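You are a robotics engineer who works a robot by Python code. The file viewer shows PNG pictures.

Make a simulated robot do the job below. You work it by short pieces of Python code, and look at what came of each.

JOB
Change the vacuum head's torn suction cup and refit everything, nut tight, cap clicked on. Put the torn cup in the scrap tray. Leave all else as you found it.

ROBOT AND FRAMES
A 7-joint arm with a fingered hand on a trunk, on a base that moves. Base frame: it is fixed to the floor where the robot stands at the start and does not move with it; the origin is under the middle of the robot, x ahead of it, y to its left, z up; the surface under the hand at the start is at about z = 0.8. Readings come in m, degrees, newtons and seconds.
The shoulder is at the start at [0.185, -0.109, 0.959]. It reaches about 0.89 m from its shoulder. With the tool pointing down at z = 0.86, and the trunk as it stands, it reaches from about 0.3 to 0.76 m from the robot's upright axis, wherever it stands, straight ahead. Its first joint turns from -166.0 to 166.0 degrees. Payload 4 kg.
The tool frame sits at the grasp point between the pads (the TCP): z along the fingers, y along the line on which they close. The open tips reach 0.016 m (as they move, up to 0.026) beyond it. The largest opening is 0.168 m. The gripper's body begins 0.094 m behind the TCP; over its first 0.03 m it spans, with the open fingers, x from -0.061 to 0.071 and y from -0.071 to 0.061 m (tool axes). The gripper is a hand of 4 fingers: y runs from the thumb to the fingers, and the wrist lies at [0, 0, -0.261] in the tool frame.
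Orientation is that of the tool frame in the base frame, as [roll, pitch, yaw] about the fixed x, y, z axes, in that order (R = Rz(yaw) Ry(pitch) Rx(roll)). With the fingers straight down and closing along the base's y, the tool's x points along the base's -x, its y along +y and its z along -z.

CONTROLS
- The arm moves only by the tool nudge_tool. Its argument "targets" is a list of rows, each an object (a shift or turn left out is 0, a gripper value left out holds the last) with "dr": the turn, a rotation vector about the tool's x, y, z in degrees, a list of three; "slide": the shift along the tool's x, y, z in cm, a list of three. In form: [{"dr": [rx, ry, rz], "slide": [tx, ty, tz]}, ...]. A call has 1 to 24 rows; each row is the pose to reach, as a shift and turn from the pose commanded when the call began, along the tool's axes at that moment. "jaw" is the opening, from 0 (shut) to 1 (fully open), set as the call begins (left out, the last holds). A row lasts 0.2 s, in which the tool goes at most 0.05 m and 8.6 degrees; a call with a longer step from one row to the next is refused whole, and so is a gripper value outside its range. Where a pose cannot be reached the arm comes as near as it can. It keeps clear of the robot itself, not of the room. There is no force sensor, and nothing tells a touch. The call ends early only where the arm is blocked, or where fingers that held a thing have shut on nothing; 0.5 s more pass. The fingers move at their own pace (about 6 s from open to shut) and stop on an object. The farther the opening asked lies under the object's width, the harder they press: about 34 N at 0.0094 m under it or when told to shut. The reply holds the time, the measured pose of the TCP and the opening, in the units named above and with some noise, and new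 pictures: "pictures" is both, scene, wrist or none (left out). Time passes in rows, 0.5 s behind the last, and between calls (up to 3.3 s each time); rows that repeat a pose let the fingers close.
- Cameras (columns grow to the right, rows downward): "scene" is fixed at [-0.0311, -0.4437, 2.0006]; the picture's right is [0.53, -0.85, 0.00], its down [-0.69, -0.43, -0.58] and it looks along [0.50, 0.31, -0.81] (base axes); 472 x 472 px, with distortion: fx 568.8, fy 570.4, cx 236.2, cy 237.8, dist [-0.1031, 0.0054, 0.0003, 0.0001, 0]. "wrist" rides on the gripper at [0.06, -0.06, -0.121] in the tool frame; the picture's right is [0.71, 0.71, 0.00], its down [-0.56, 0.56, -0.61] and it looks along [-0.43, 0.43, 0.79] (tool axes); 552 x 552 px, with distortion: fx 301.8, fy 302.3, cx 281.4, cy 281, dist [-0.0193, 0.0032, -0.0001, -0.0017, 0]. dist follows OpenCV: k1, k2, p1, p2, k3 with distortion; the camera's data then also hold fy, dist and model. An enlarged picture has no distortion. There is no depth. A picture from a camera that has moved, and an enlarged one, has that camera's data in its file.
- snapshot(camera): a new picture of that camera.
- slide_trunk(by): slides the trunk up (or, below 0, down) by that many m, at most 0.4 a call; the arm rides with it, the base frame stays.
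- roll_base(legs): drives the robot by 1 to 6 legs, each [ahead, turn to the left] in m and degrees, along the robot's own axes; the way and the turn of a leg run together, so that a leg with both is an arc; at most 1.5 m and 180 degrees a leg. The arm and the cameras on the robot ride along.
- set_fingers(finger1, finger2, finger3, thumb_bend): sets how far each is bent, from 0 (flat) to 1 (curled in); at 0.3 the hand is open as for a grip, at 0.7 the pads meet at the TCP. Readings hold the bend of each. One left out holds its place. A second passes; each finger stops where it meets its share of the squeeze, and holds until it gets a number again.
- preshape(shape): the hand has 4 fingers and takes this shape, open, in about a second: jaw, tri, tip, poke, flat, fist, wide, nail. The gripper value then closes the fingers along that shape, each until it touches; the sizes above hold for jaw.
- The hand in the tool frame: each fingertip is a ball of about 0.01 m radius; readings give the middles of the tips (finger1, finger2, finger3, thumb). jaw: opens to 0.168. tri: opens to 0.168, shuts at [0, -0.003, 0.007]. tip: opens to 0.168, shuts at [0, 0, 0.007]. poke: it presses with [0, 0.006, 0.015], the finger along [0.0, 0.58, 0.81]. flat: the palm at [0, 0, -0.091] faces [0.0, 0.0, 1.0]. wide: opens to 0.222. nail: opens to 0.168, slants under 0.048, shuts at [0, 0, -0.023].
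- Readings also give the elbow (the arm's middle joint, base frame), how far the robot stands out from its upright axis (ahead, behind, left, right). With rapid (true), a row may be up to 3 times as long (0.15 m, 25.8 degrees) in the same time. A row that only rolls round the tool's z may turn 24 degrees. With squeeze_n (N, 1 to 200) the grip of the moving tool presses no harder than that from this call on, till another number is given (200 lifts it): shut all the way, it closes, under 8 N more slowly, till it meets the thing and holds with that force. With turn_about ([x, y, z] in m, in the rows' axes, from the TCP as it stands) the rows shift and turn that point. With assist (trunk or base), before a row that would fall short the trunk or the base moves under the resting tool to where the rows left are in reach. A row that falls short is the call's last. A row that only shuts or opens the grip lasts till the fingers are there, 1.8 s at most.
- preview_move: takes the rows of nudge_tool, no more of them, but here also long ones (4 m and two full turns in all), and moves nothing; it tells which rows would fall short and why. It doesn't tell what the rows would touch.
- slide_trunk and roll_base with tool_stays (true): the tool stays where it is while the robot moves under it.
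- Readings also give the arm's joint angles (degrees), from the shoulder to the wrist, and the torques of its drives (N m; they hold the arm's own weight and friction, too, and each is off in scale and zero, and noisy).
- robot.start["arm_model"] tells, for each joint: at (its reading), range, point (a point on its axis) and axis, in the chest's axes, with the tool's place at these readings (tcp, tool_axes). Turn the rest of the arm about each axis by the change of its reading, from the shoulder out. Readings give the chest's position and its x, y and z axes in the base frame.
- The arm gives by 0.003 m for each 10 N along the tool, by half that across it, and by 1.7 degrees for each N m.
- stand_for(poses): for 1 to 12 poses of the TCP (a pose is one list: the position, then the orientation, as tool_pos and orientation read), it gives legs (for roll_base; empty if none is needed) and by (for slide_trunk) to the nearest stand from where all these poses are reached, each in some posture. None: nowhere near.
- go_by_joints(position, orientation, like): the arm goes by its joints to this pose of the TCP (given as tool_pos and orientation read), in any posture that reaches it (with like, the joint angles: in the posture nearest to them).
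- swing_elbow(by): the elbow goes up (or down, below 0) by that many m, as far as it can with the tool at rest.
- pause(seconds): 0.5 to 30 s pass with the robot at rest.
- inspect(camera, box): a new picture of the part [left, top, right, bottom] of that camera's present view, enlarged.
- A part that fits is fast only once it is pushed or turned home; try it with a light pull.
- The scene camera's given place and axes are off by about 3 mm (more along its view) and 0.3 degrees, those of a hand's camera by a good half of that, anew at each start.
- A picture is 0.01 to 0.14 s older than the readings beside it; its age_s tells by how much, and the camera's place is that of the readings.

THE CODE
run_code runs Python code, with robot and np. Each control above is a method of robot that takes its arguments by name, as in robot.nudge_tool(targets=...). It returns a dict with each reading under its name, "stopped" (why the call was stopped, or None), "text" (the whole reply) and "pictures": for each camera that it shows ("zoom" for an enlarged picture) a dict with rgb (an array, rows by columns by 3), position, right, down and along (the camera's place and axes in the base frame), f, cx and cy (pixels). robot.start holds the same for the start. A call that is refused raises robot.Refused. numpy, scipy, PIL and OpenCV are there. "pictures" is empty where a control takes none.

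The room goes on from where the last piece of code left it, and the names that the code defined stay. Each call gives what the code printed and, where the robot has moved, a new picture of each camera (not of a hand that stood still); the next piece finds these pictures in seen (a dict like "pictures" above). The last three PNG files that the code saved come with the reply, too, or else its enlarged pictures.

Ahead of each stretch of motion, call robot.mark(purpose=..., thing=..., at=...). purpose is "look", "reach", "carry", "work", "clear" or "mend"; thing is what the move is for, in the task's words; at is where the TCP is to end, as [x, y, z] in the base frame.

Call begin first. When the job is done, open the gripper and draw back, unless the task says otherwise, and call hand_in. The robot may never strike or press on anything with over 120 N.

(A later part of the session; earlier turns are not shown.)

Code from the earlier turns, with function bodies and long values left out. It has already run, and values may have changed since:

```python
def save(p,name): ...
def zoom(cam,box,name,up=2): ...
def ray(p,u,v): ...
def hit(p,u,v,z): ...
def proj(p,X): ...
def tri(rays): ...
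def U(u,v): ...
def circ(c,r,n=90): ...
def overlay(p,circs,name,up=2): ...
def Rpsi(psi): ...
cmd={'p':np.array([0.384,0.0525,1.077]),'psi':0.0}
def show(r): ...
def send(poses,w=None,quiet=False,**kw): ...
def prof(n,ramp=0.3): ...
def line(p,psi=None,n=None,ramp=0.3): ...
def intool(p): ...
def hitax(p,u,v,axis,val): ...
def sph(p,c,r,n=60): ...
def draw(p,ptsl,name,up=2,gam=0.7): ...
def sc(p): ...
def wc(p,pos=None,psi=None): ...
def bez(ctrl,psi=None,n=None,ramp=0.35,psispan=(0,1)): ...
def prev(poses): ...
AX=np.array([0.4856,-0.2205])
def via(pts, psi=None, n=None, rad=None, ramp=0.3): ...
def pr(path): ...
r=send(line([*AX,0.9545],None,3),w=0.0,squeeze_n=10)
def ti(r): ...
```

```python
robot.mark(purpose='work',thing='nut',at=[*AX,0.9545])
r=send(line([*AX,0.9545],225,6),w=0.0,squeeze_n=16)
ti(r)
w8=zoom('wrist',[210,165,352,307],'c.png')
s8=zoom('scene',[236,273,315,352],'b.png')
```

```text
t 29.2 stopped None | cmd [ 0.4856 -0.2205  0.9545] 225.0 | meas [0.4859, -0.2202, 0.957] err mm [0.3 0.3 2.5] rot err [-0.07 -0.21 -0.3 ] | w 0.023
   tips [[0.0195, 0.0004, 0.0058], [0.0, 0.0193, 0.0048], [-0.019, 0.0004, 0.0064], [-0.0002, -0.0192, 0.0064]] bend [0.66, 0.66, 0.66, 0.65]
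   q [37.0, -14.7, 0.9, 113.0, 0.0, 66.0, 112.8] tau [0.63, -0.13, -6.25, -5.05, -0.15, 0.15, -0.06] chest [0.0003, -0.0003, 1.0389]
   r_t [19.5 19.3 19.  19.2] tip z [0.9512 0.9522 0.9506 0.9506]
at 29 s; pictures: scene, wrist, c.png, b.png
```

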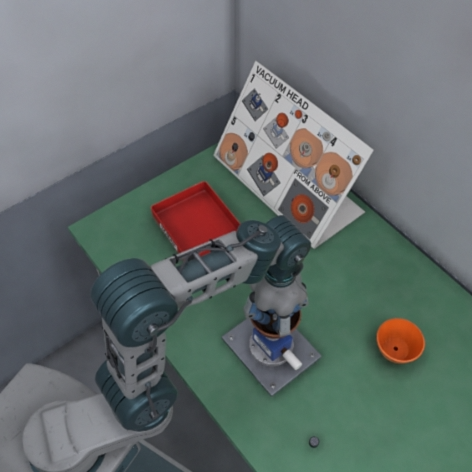

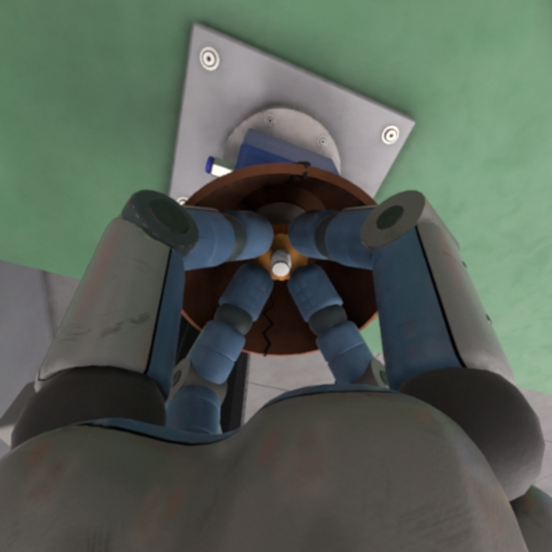

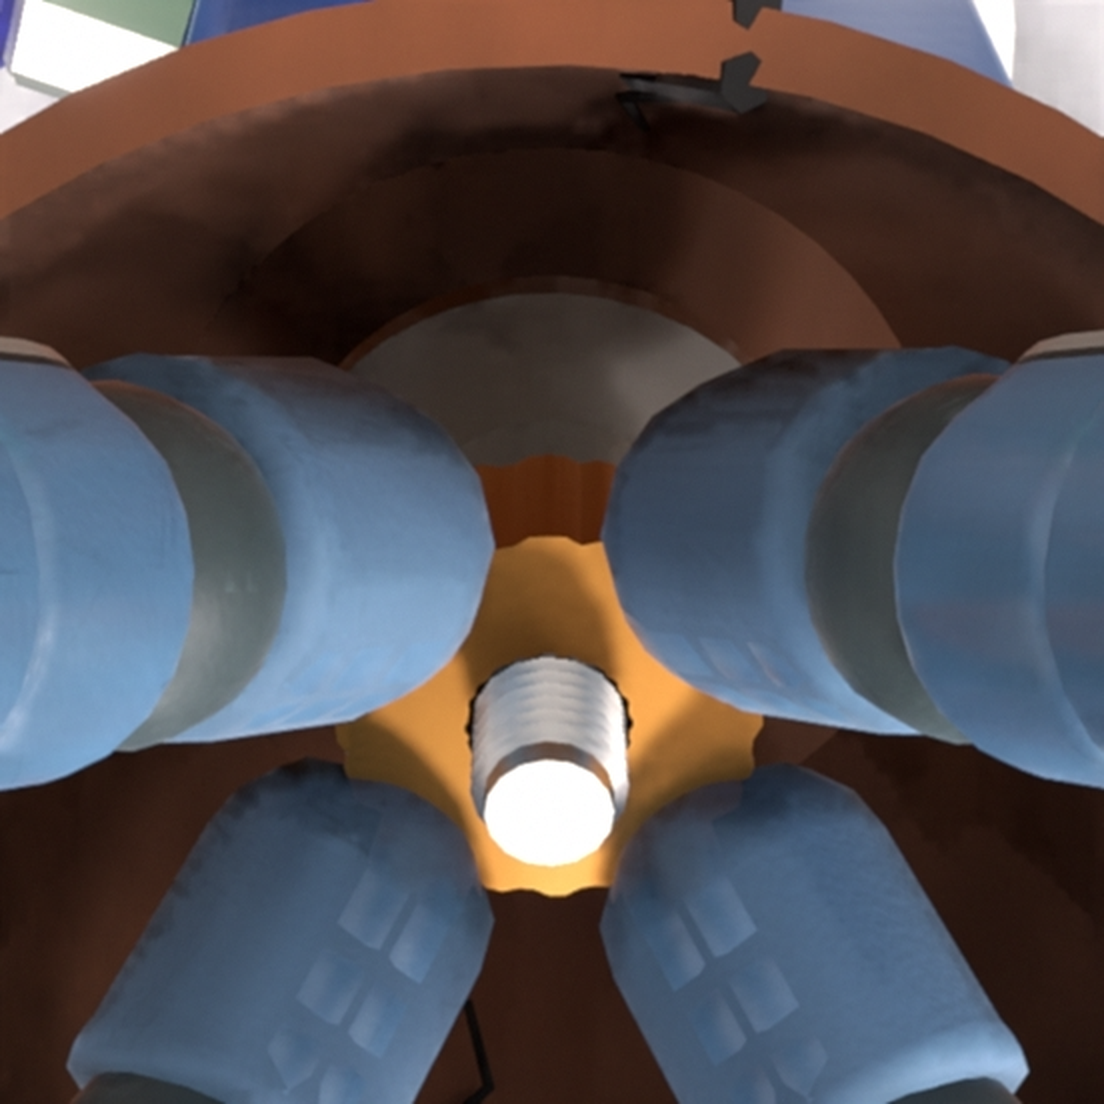

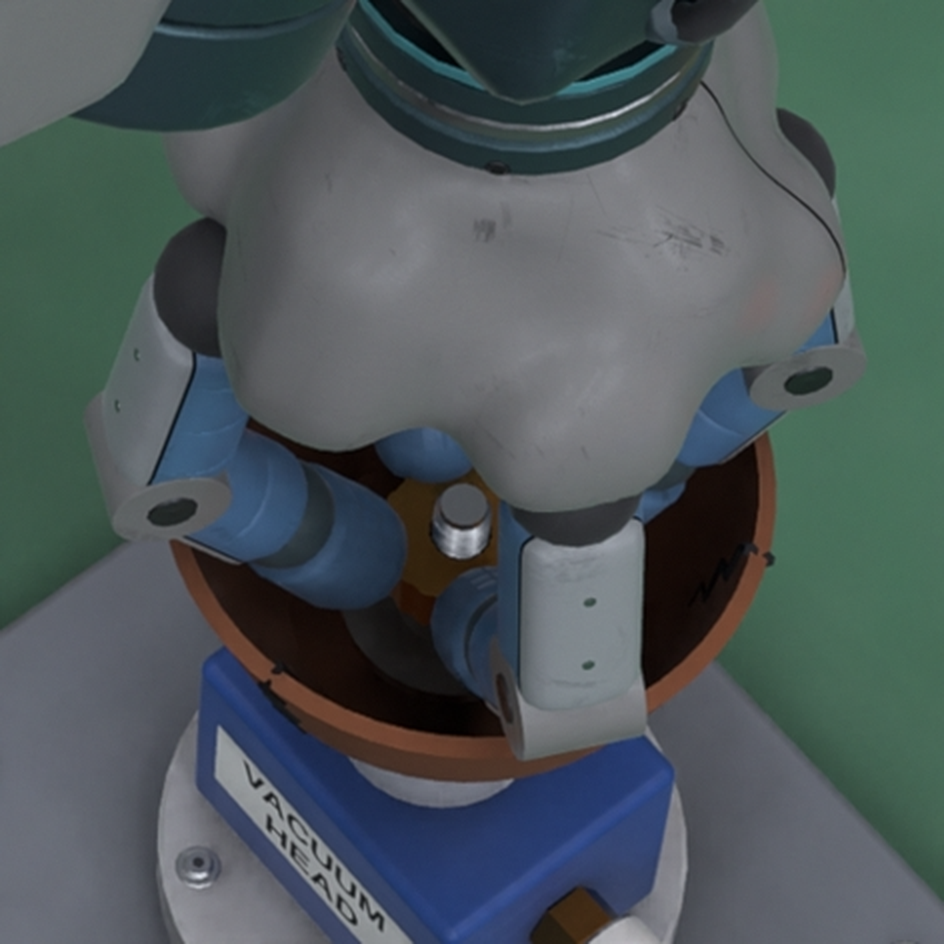

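```python
r=send(line([*AX,0.957],65,22,ramp=0.1))
ti(r)
w9=zoom('wrist',[210,165,352,307],'c.png')
s9=zoom('scene',[236,273,315,352],'b.png')
```

```text
t 34.0 stopped None | cmd [ 0.4856 -0.2205  0.957 ] 65.0 | meas [0.4851, -0.2216, 0.9572] err mm [-0.5 -1.1  0.2] rot err [-0.01 -0.22  0.  ] | w 0.023
   tips [[0.0195, 0.0004, 0.0058], [0.0002, 0.0197, 0.0062], [-0.019, 0.0004, 0.0064], [-0.0002, -0.0192, 0.0064]] bend [0.66, 0.66, 0.66, 0.65]
   q [55.6, -41.5, 6.0, 106.7, 0.0, 67.2, -39.0] tau [0.34, 0.22, -8.53, -5.47, -0.02, 0.16, -0.03] chest [0.0004, -0.0004, 1.0388]
   r_t [19.5 19.7 19.  19.2] tip z [0.9514 0.951  0.9508 0.9508]
at 34 s; pictures: scene, wrist, c.png, b.png
```

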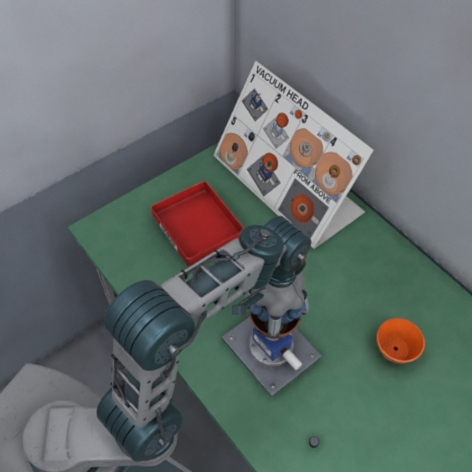

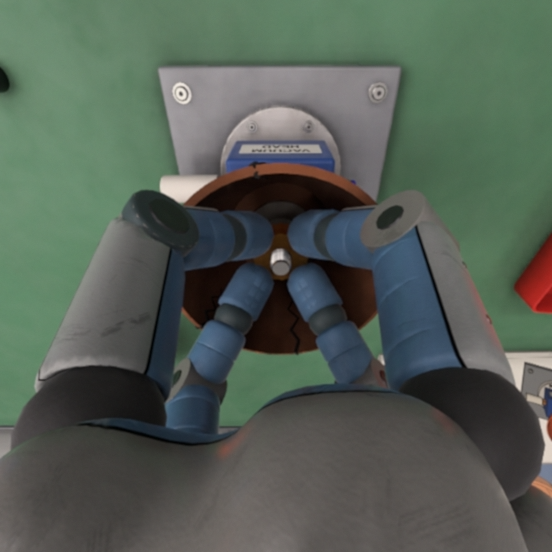

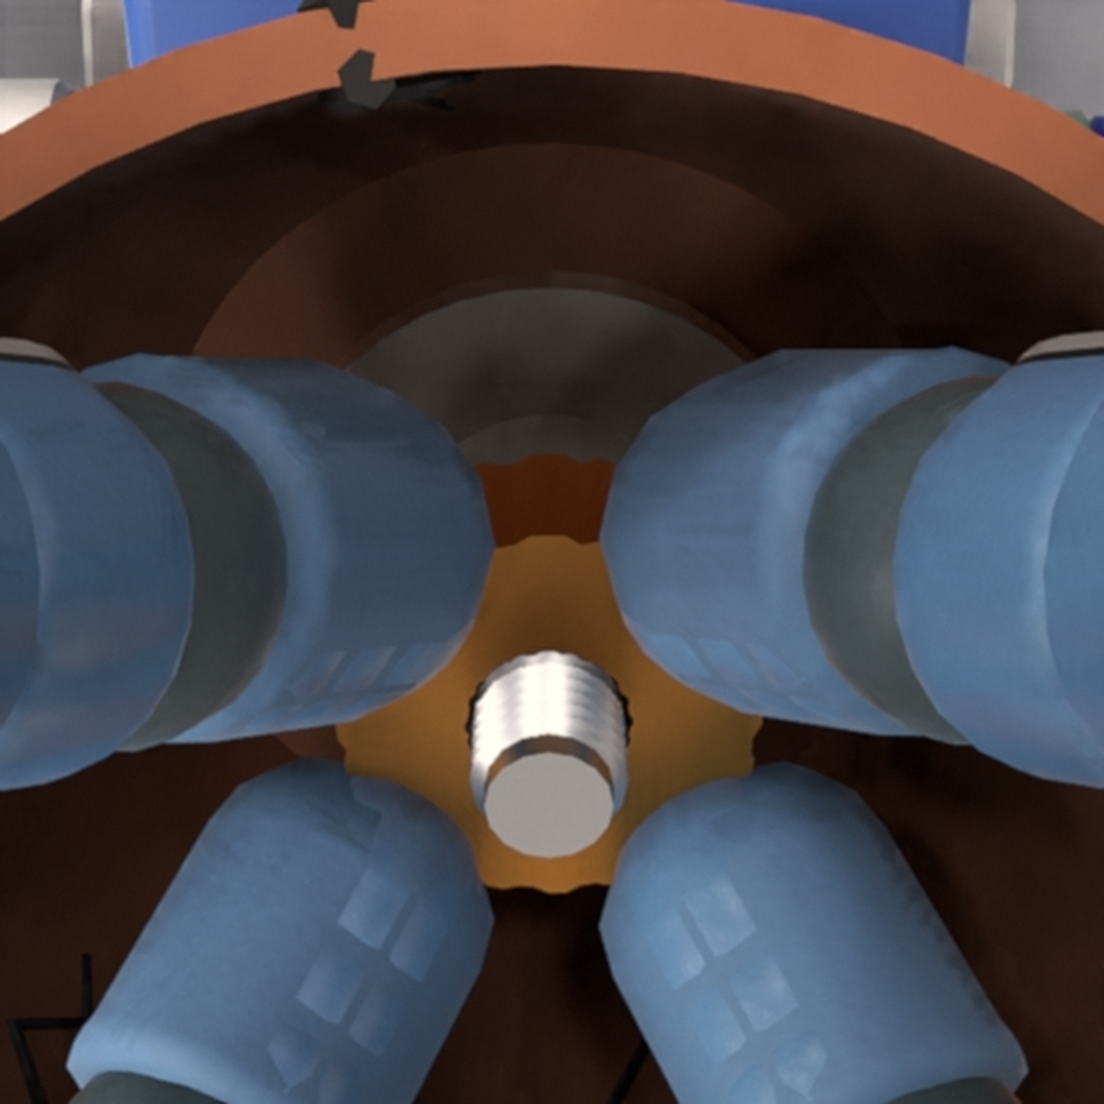

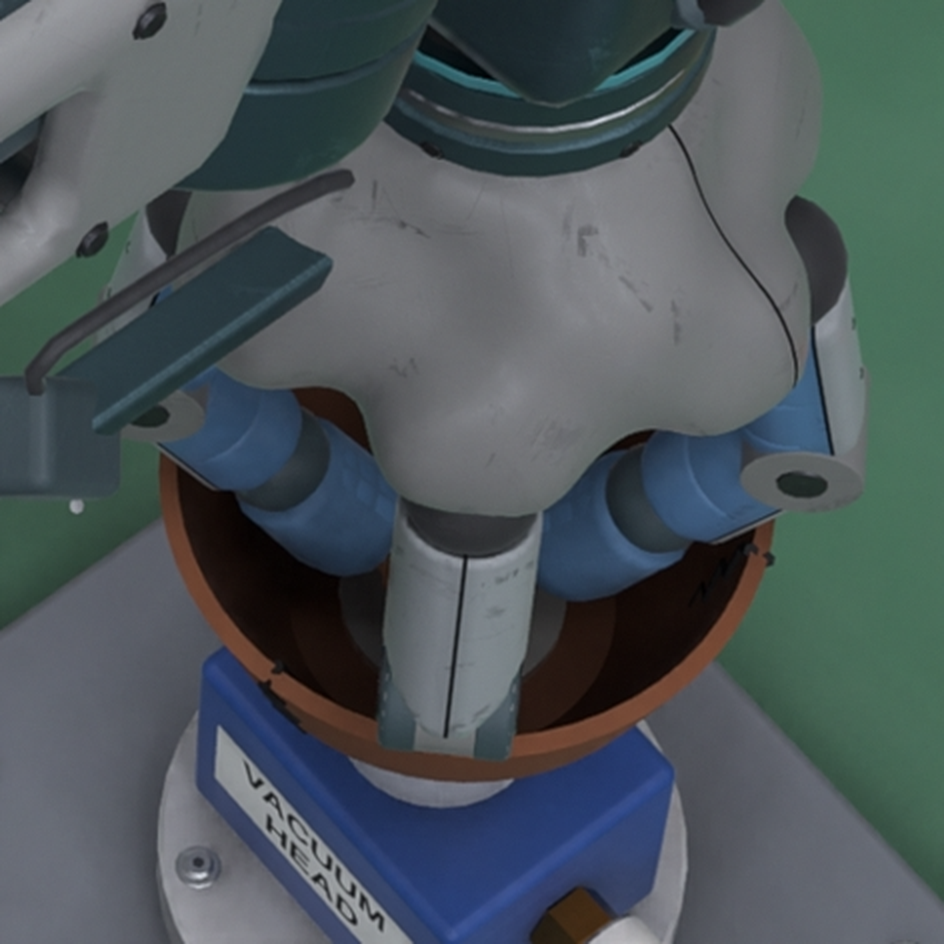

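```python
r=send(line([*AX,0.9595],-62,18,ramp=0.12))
ti(r);print([l for l in r['text'].split('\n') if 'allow' in l])
w10=zoom('wrist',[210,165,352,307],'c.png')
s10=zoom('scene',[236,273,315,352],'b.png')
```

```text
t 38.2 stopped None | cmd [ 0.4856 -0.2205  0.9595] -62.0 | meas [0.4854, -0.2207, 0.9594] err mm [-0.2 -0.2 -0.1] rot err [ 0.22 -0.01 -0.1 ] | w 0.0226
   tips [[0.0199, 0.0006, 0.0072], [0.0003, 0.02, 0.0065], [-0.0196, -0.0001, 0.0055], [-0.0002, -0.0192, 0.0064]] bend [0.65, 0.65, 0.65, 0.65]
   q [66.7, -55.9, 11.2, 99.8, -0.3, 69.1, -162.4] tau [-0.43, -0.27, -10.77, -5.95, -0.24, 0.51, 0.03] chest [0.0007, -0.0, 1.0388]
   r_t [19.9 20.  19.6 19.2] tip z [0.9522 0.9529 0.9539 0.953 ]
["joints allow a turn about the tool's z of: [350.0, -10.0]"]
at 38 s; pictures: scene, wrist, c.png, b.png
```

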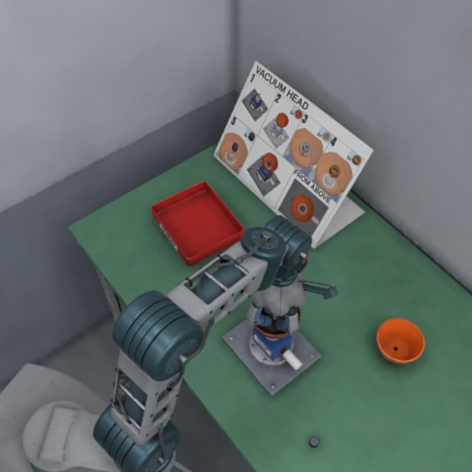

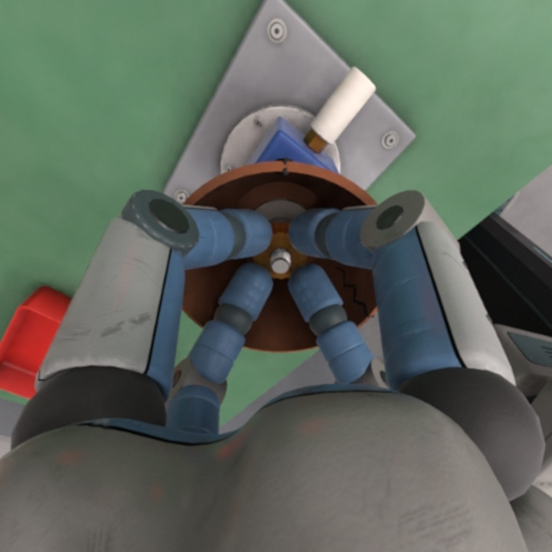

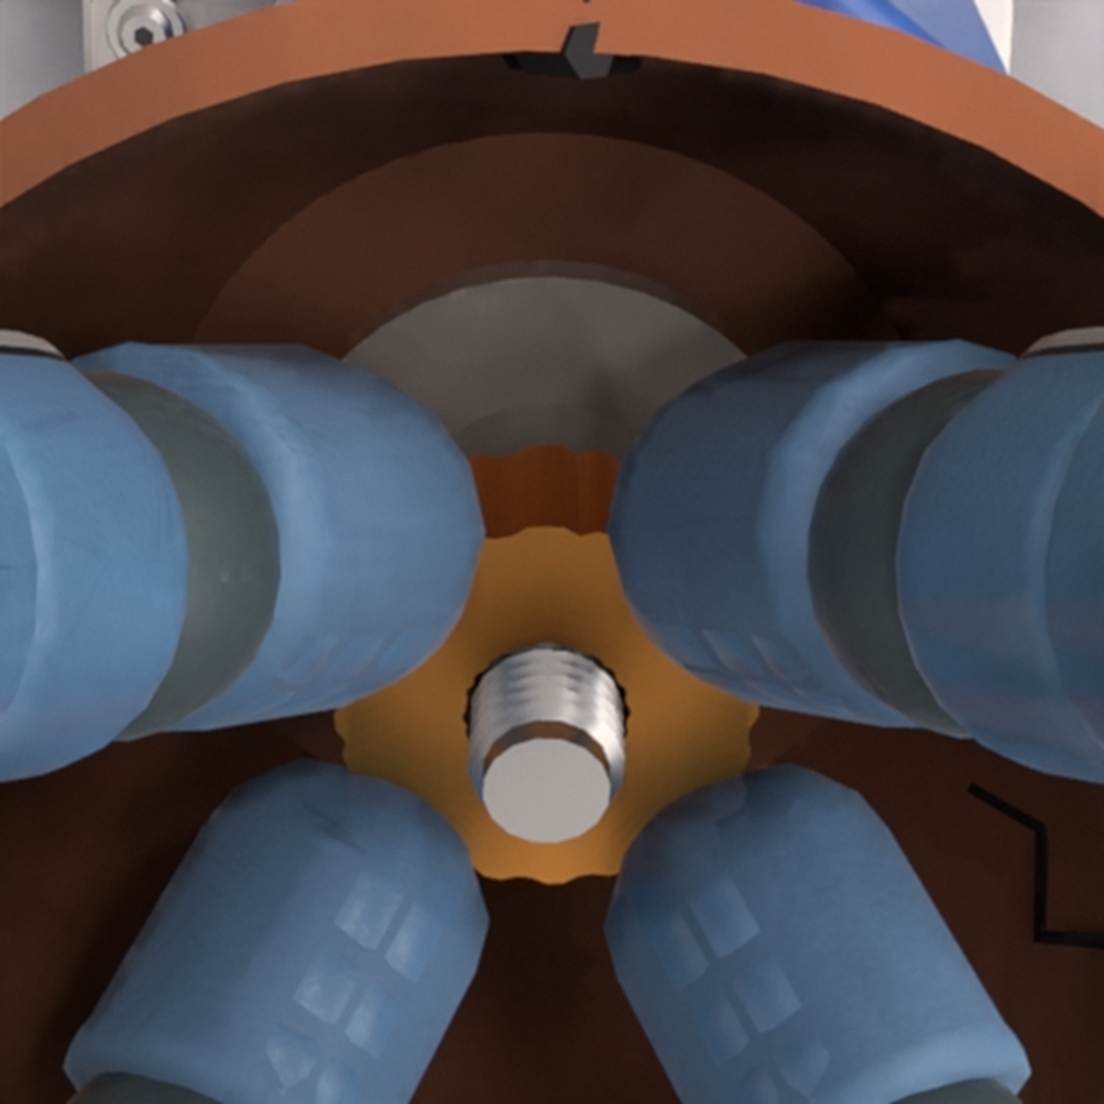

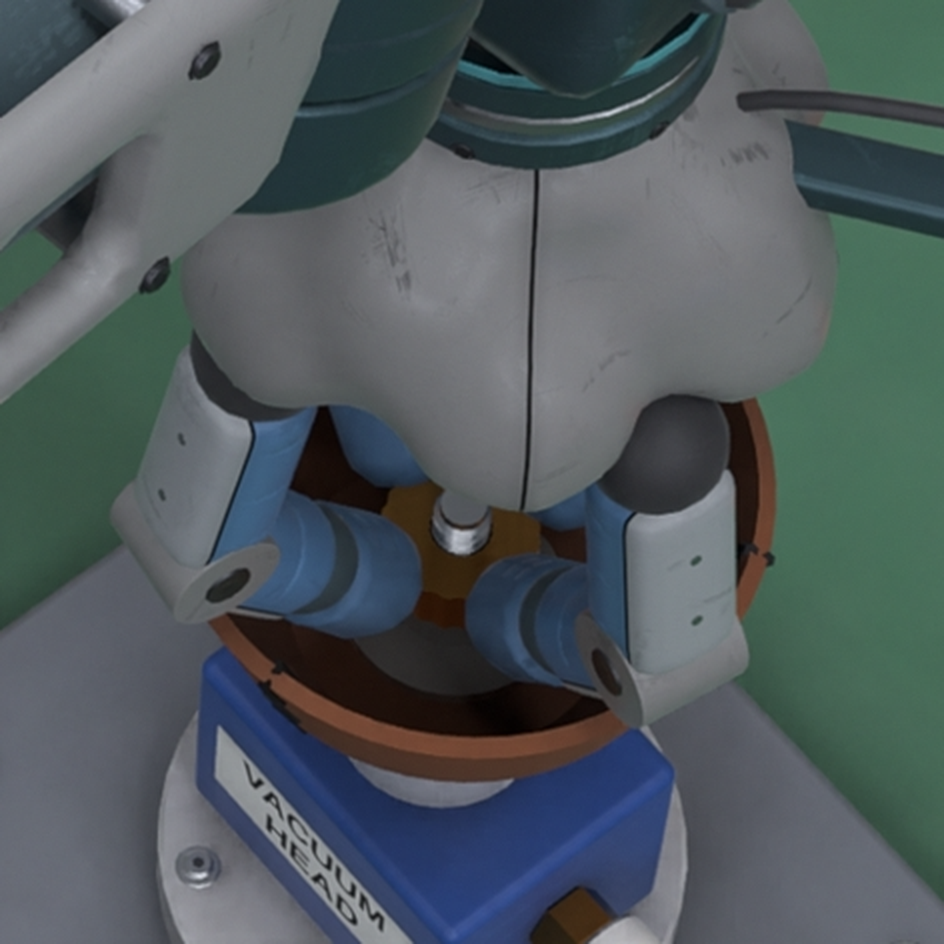

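```python
r=send(line([*AX,0.9617],None,2))
ti(r)
w11=zoom('wrist',[210,165,352,307],'c.png')
```

```text
t 39.1 stopped None | cmd [ 0.4856 -0.2205  0.9617] -62.0 | meas [0.4859, -0.22, 0.9633] err mm [0.3 0.5 1.6] rot err [ 0.22 -0.01 -0.1 ] | w 0.0213
   tips [[0.0127, 0.0009, 0.0044], [-0.0002, 0.0141, 0.0034], [-0.014, 0.0001, 0.0036], [-0.0002, -0.0147, 0.0042]] bend [0.69, 0.69, 0.69, 0.66]
   q [66.6, -55.6, 11.0, 99.2, -0.4, 69.8, -162.4] tau [-0.54, 0.08, -9.72, -6.1, 0.02, -0.32, -0.03] chest [0.0004, 0.0002, 1.0388]
   r_t [12.7 14.1 14.  14.7] tip z [0.9589 0.9599 0.9597 0.9591]
at 39 s; pictures: scene, wrist, c.png
```

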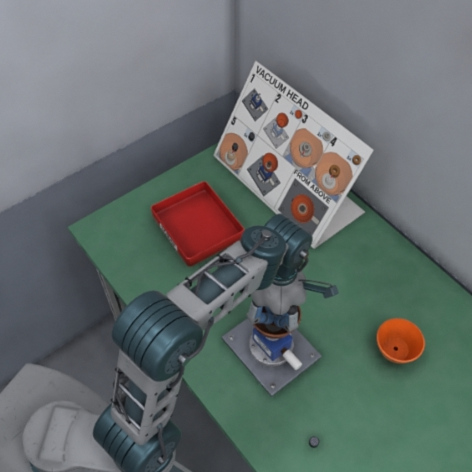

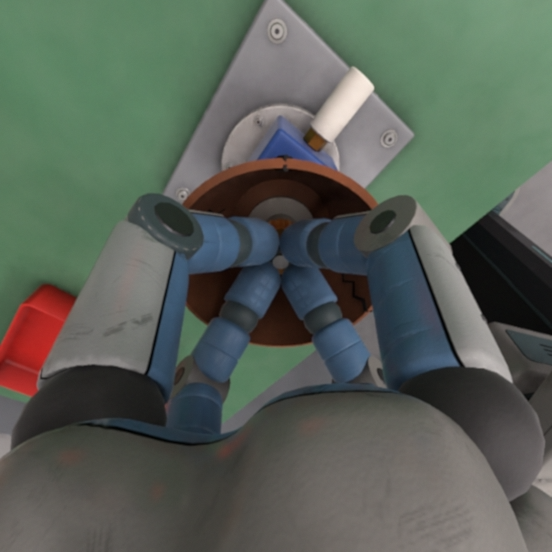

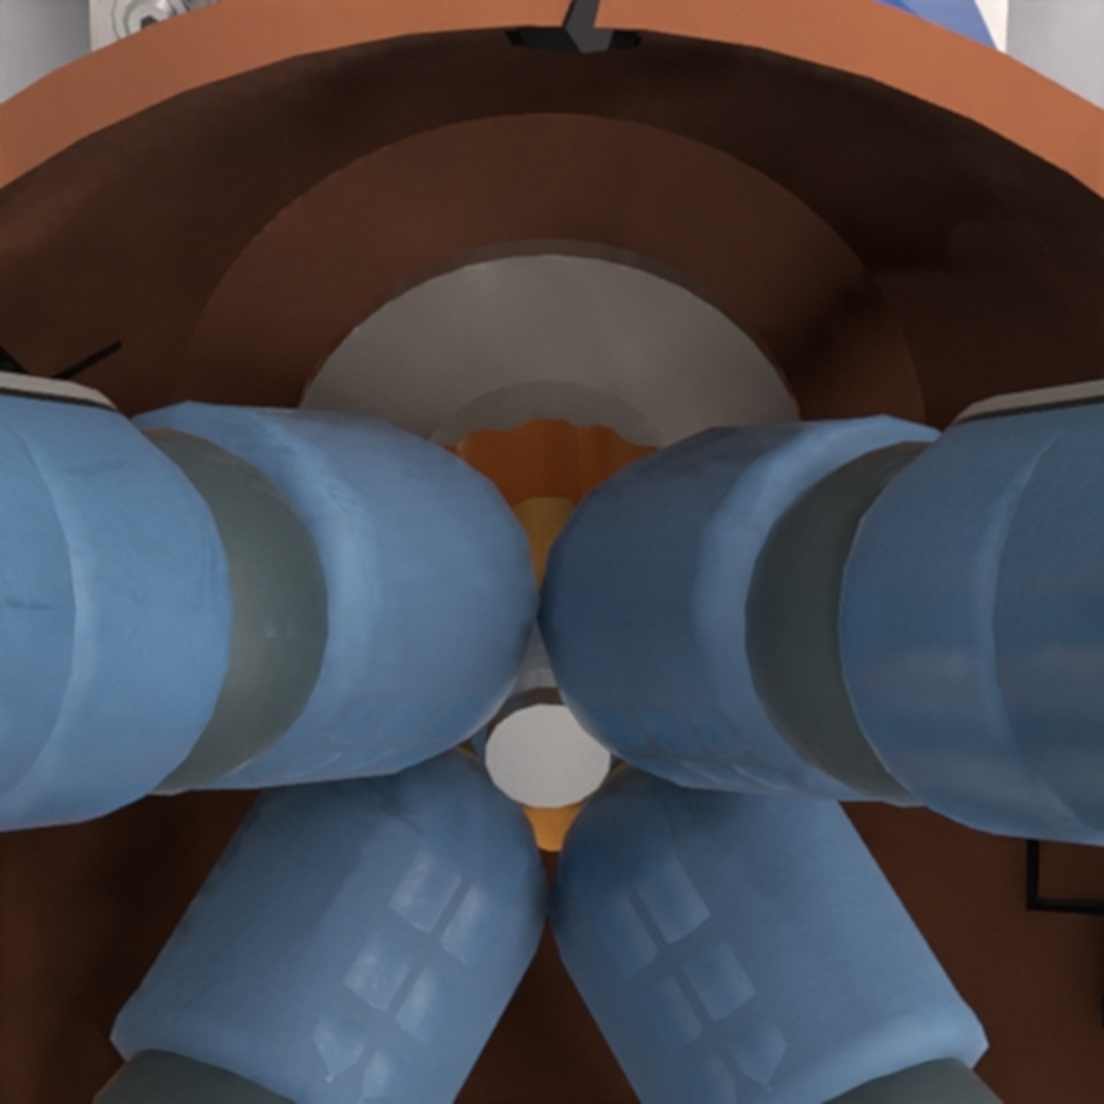

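```python
def roll(psi,maxstep=22):
    d=abs(psi-cmd['psi']);n=int(np.ceil(d/(maxstep*0.85)))+0
    while True:
        s=prof(n,0.15)
        if np.max(np.diff(np.r_[0,s]))*d<=maxstep: break
        n+=1
    return [(cmd['p'].copy(),cmd['psi']+(psi-cmd['psi'])*a) for a in s]
robot.mark(purpose='reach',thing='nut',at=[*AX,0.9535])
path=[(np.r_[AX,0.9655],-62),(np.r_[AX,0.968],-61),(np.r_[AX,0.969],-56)]
ps=-56+ (262+56)*prof(16,0.12)
path+=[(np.r_[AX,0.969],p_) for p_ in ps]
path+=[(np.r_[AX,0.966],269),(np.r_[AX,0.9615],272),(np.r_[AX,0.9575],272),(np.r_[AX,0.955],272),(np.r_[AX,0.954],272)]
print(np.diff([p[1] for p in path]))
r=send(path,w=0.028);ti(r)
w12=zoom('wrist',[210,165,352,307],'c.png')
```

```text
[ 1.      5.      5.8802 17.6405 22.5799 22.5799 22.5799 22.5799 22.5799
 22.5799 22.5799 22.5799 22.5799 22.5799 22.5799 22.5799 17.6405  5.8802
  7.      3.      0.      0.      0.    ]
t 44.5 stopped None | cmd [ 0.4856 -0.2205  0.954 ] 272.0 | meas [0.4859, -0.2211, 0.959] err mm [ 0.3 -0.6  5. ] rot err [-0.21 -0.29  0.  ] | w 0.0278
   tips [[0.0219, -0.001, 0.0063], [0.0008, 0.0228, 0.006], [-0.023, 0.0002, 0.0062], [-0.0006, -0.0233, 0.0063]] bend [0.64, 0.64, 0.64, 0.63]
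   q [29.7, -3.5, 0.1, 113.5, 0.1, 66.2, 155.8] tau [0.28, 0.3, -4.45, -3.5, -0.13, -0.35, 0.08] chest [-0.0005, 0.0002, 1.0384]
   r_t [21.9 22.8 23.  23.3] tip z [0.9527 0.953  0.9528 0.9527]
at 44 s; pictures: scene, wrist, c.png
```

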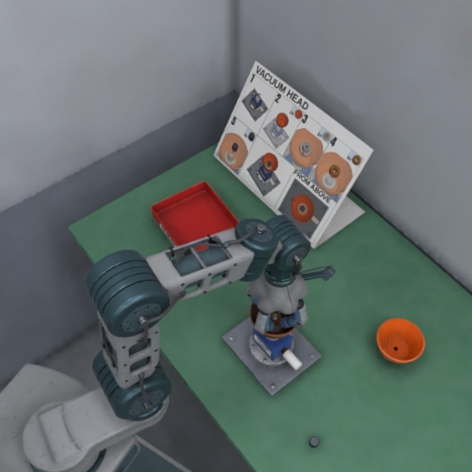

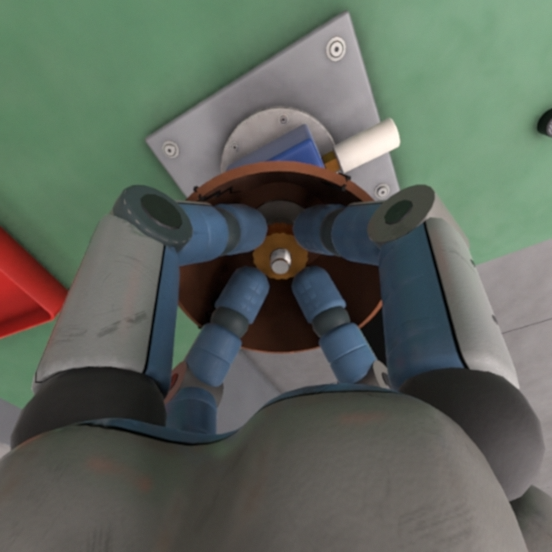

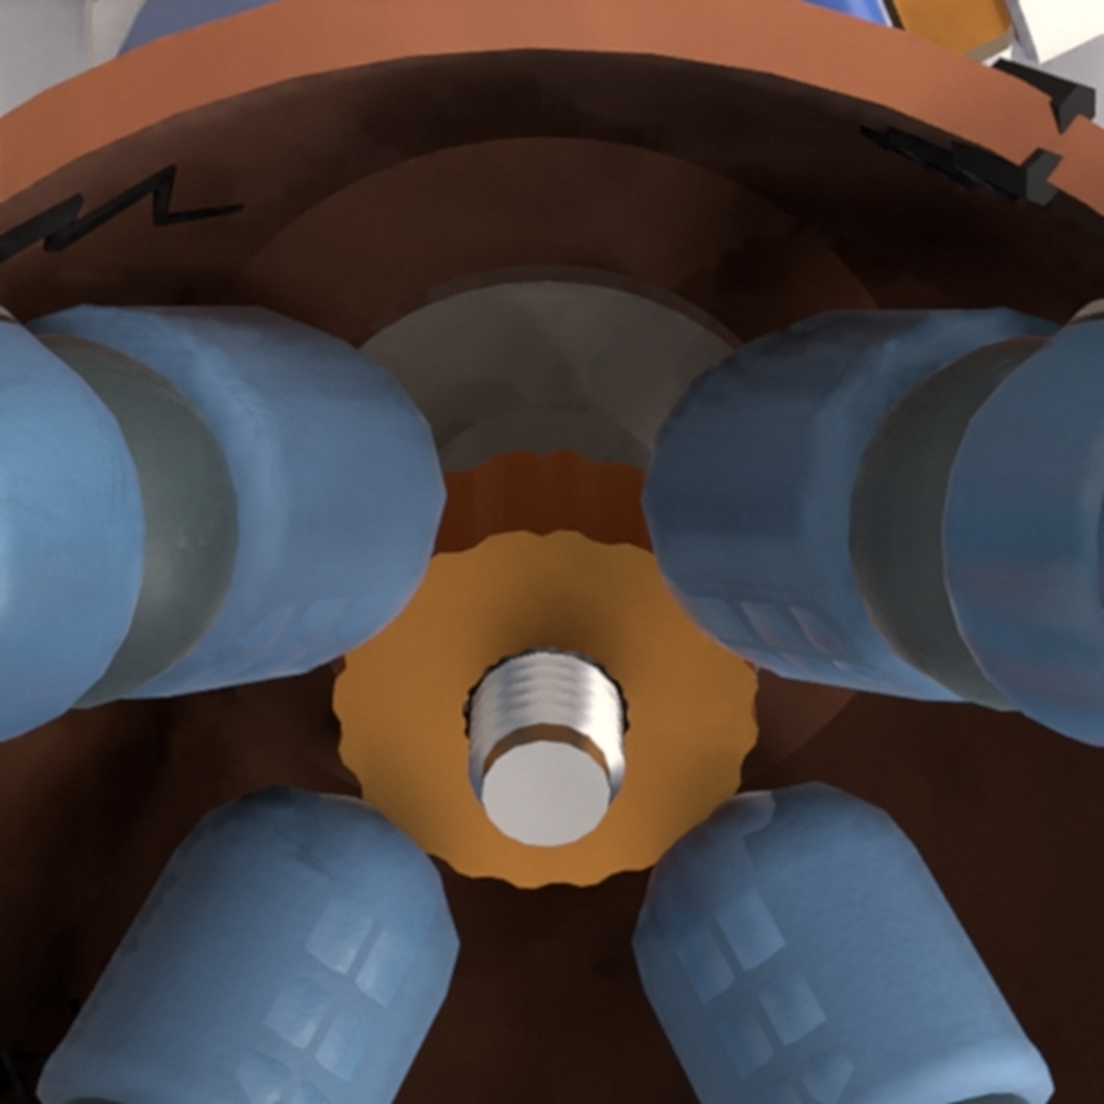

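```python
r=send(line([*AX,0.9535],None,2),w=0.0315);ti(r)
r=send(line([*AX,0.953],None,2),w=0.0,squeeze_n=7);ti(r)
w12=zoom('wrist',[210,165,352,307],'c.png')
```

```text
t 45.4 stopped None | cmd [ 0.4856 -0.2205  0.9535] 272.0 | meas [0.4858, -0.2211, 0.9588] err mm [ 0.2 -0.6  5.3] rot err [-0.21 -0.39  0.  ] | w 0.0306
   tips [[0.0221, -0.0003, 0.0054], [0.0008, 0.0228, 0.006], [-0.023, 0.0002, 0.0062], [-0.0006, -0.0233, 0.0063]] bend [0.64, 0.64, 0.64, 0.63]
   q [29.7, -3.5, 0.1, 113.5, 0.2, 66.1, 155.8] tau [0.23, 0.26, -4.82, -3.33, -0.1, -0.41, 0.03] chest [-0.0006, 0.0002, 1.0384]
   r_t [22.1 22.8 23.  23.3] tip z [0.9534 0.9528 0.9526 0.9525]
t 46.6 stopped None | cmd [ 0.4856 -0.2205  0.953 ] 272.0 | meas [0.4874, -0.2211, 0.9569] err mm [ 1.8 -0.6  3.9] rot err [-0.11 -0.3   0.  ] | w 0.025
   tips [[0.0201, 0.0, 0.0056], [-0.0008, 0.0219, 0.0047], [-0.0226, -0.0005, 0.0063], [-0.0001, -0.0199, 0.006]] bend [0.65, 0.65, 0.65, 0.65]
   q [29.7, -3.5, 0.3, 113.5, 0.0, 65.9, 155.9] tau [-0.79, 0.08, -5.44, -3.23, -0.18, 0.1, 0.1] chest [-0.0002, 0.0, 1.0384]
   r_t [20.1 21.9 22.6 19.9] tip z [0.9513 0.9522 0.9506 0.9509]
at 47 s; pictures: scene, wrist, c.png
```

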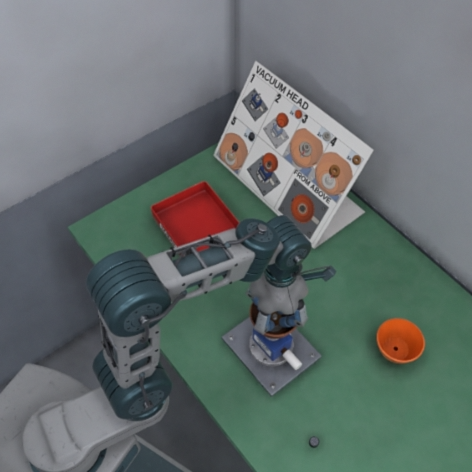

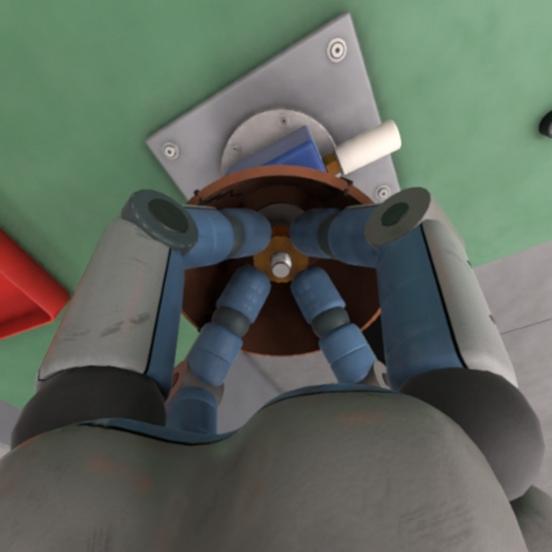

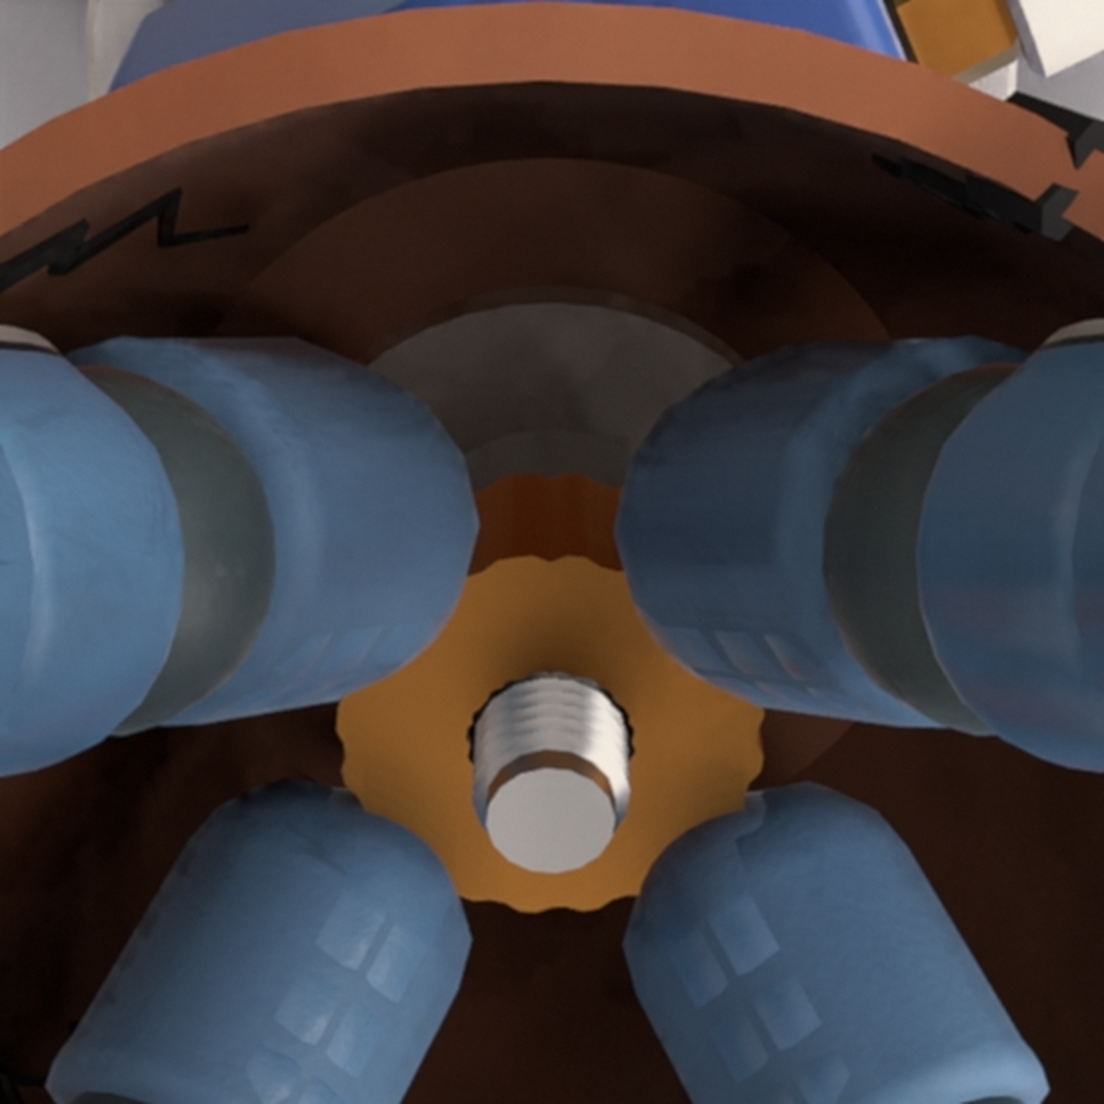

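```python
robot.mark(purpose='work',thing='nut',at=[*AX,0.959])
s=prof(23,0.1)
path=[(np.r_[AX,np.interp(i,[0,3,22],[0.954,0.9563,0.9583])],272-165*a) for i,a in enumerate(s)]
r=send(path,w=0.0,squeeze_n=11);ti(r)
w13=zoom('wrist',[210,165,352,307],'c.png')
```

```text
t 51.7 stopped None | cmd [ 0.4856 -0.2205  0.9583] 107.0 | meas [0.4864, -0.2193, 0.959] err mm [0.8 1.2 0.7] rot err [0.  0.  0.1] | w 0.0239
   tips [[0.0201, 0.0, 0.0056], [0.0002, 0.0212, 0.0053], [-0.021, -0.0003, 0.0048], [0.001, -0.0198, 0.0064]] bend [0.65, 0.65, 0.65, 0.65]
   q [51.4, -35.5, 4.4, 108.4, -0.3, 67.2, 1.3] tau [0.72, 0.95, -9.13, -6.87, 0.26, -0.52, 0.05] chest [-0.0005, -0.0004, 1.0379]
   r_t [20.1 21.2 21.  19.8] tip z [0.9534 0.9537 0.9542 0.9526]
at 52 s; pictures: scene, wrist, c.png
```

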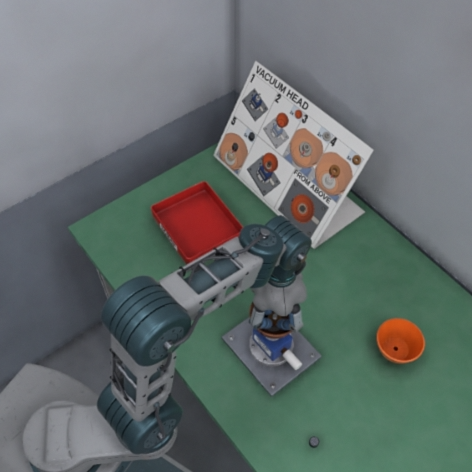

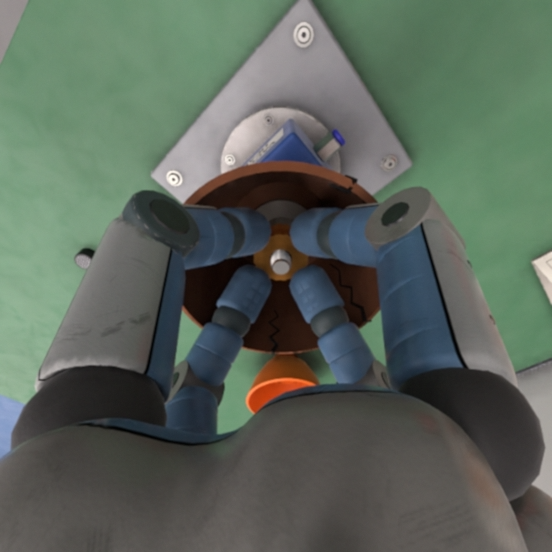

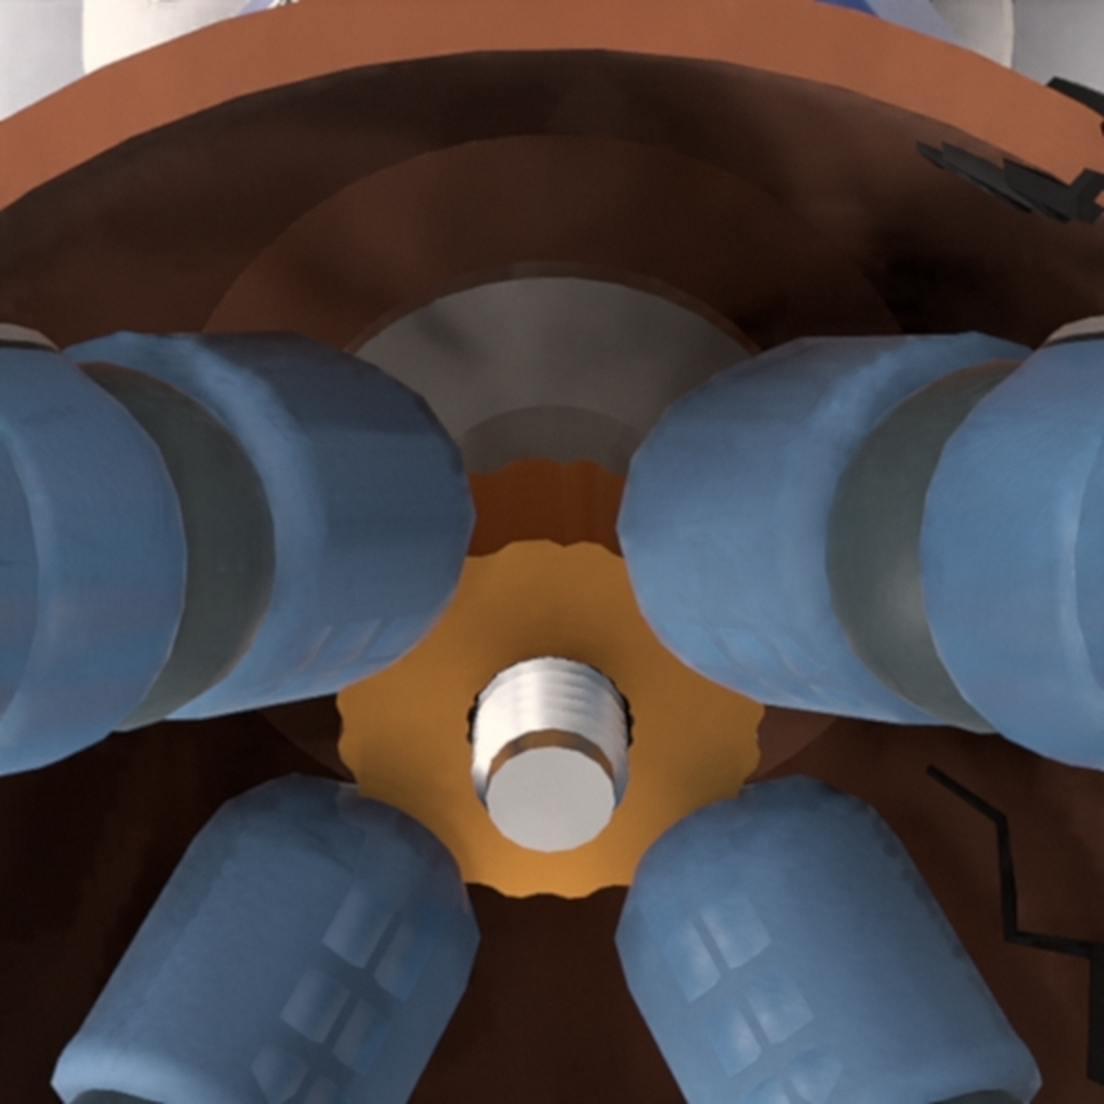

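```python
r=send(line([*AX,0.9603],-62,23,ramp=0.1));ti(r)
w14=zoom('wrist',[210,165,352,307],'c.png')
```

```text
t 56.9 stopped None | cmd [ 0.4856 -0.2205  0.9603] -62.0 | meas [0.4853, -0.2213, 0.9613] err mm [-0.3 -0.8  1. ] rot err [ 0.01  0.22 -0.  ] | w 0.0235
   tips [[0.0199, -0.0008, 0.0057], [0.0, 0.0202, 0.0049], [-0.0203, -0.0007, 0.0054], [0.0, -0.0207, 0.0072]] bend [0.65, 0.66, 0.66, 0.65]
   q [66.5, -55.7, 11.1, 99.6, 0.0, 69.5, -162.7] tau [-0.22, -0.36, -10.57, -5.54, -0.3, 0.36, 0.02] chest [-0.0005, -0.0003, 1.04]
   r_t [19.9 20.2 20.3 20.7] tip z [0.9556 0.9564 0.9559 0.9541]
at 57 s; pictures: scene, wrist, c.png
```

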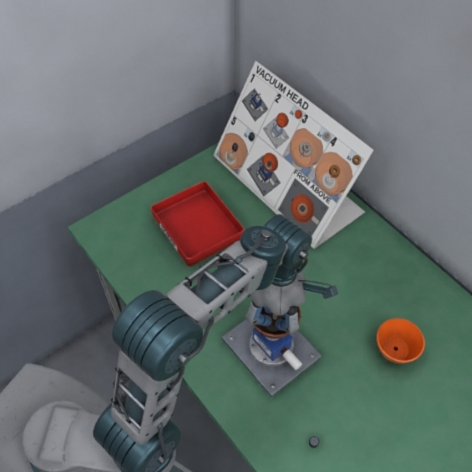

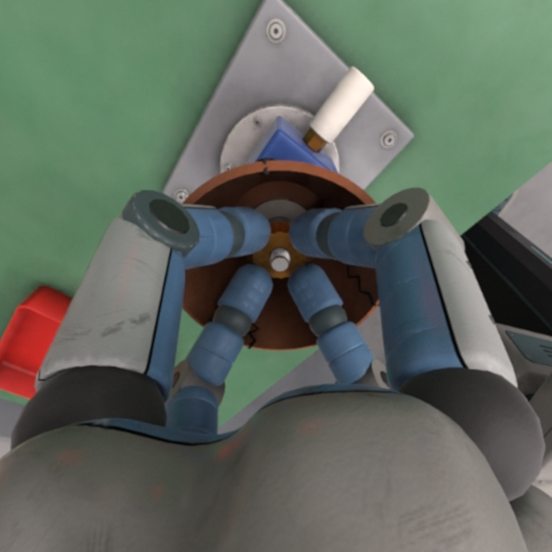

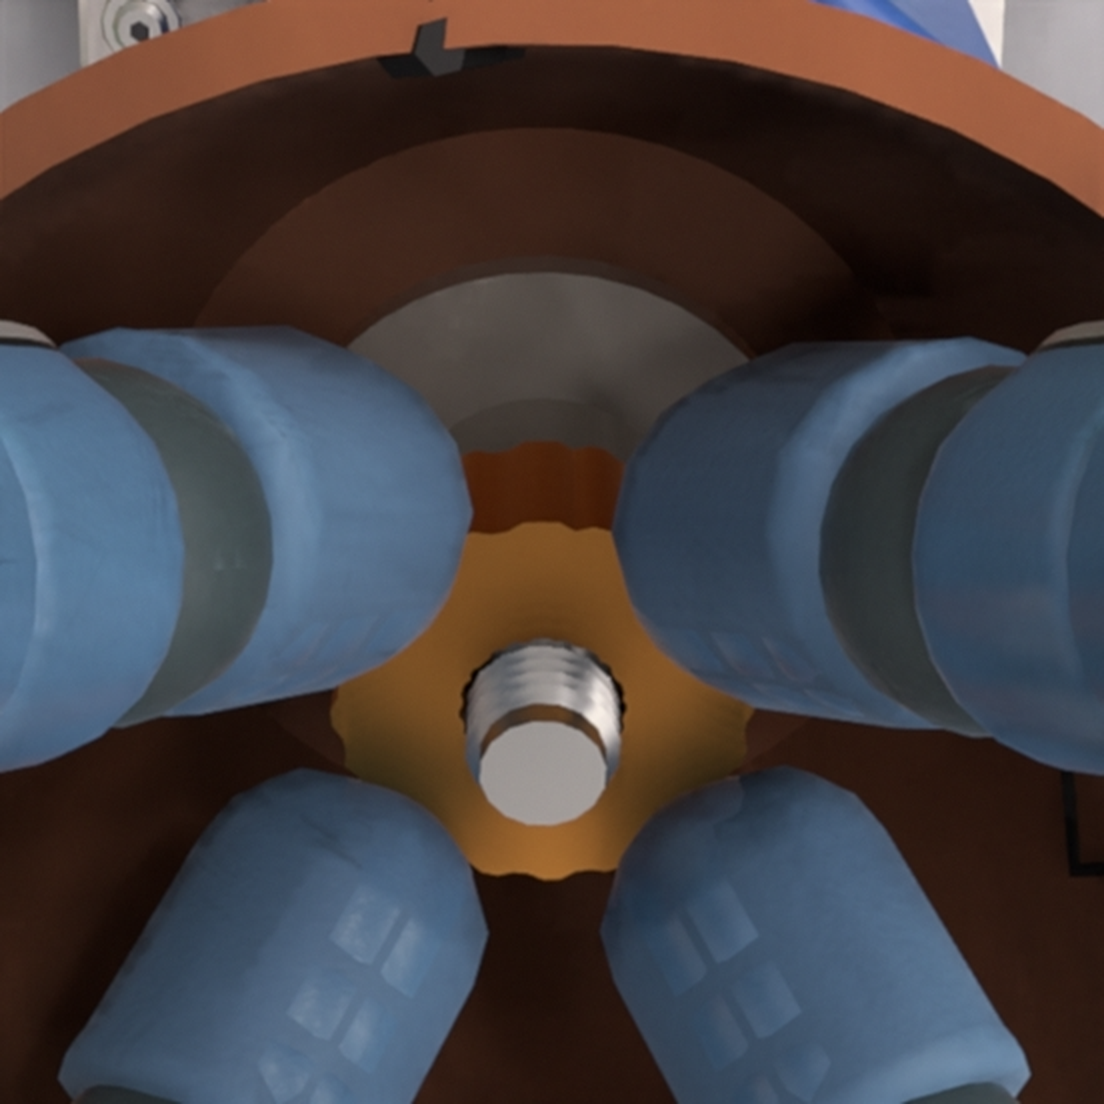

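```python
def windback(psi1,zup,zdown,w,AXX=None):
    a=AX if AXX is None else AXX
    p0=cmd['psi'];sg=np.sign(psi1-p0);z0=cmd['p'][2]
    path=[(np.r_[a,z0+0.2*(zup-z0)],p0),(np.r_[a,z0+0.6*(zup-z0)],p0),(np.r_[a,zup],p0+sg*2)]
    A=p0+sg*2;B=psi1-sg*9
    n=max(3,int(np.ceil(abs(B-A)/20.2)))
    path+=[(np.r_[a,zup],p_) for p_ in A+(B-A)*prof(n,0.12)]
    path+=[(np.r_[a,zup+(zdown-zup)*f],psi1-sg*d) for f,d in ((0.25,3),(0.65,0),(0.9,0),(1,0))]
    return send(path,w=w)
robot.mark(purpose='reach',thing='nut',at=[*AX,0.955])
r=windback(272,0.968,0.957,0.032);ti(r)
w15=zoom('wrist',[210,165,352,307],'b.png')
r=send(line([*AX,0.9545],None,2),w=0.0,squeeze_n=10);ti(r)
w15=zoom('wrist',[210,165,352,307],'c.png')
```

```text
t 62.0 stopped None | cmd [ 0.4856 -0.2205  0.957 ] 272.0 | meas [0.4853, -0.2211, 0.9614] err mm [-0.3 -0.6  4.4] rot err [-0.01 -0.2   0.  ] | w 0.0315
   tips [[0.0238, 0.0005, 0.0061], [-0.0006, 0.0244, 0.0061], [-0.0253, 0.0002, 0.0051], [0.0001, -0.0253, 0.0073]] bend [0.63, 0.63, 0.63, 0.63]
   q [30.4, -4.5, 0.0, 113.1, -0.2, 66.8, 156.3] tau [-0.3, -0.01, -5.27, -4.01, 0.06, -0.04, -0.01] chest [-0.0008, 0.0011, 1.0384]
   r_t [23.8 24.4 25.3 25.3] tip z [0.9553 0.9553 0.9563 0.9541]
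t 63.0 stopped None | cmd [ 0.4856 -0.2205  0.9545] 272.0 | meas [0.4863, -0.2197, 0.9575] err mm [0.7 0.8 3. ] rot err [-0.  -0.1 -0.1] | w 0.0245
   tips [[0.0214, 0.0002, 0.0055], [-0.0001, 0.0207, 0.0057], [-0.0209, 0.0001, 0.0061], [-0.0003, -0.0197, 0.0052]] bend [0.65, 0.65, 0.65, 0.64]
   q [30.3, -4.5, 0.3, 113.6, -0.2, 66.0, 156.4] tau [-0.01, 0.21, -6.59, -4.87, -0.19, -0.19, 0.01] chest [-0.0006, 0.001, 1.0383]
   r_t [21.4 20.7 20.9 19.7] tip z [0.952  0.9518 0.9514 0.9523]
at 63 s; pictures: scene, wrist, b.png, c.png
```

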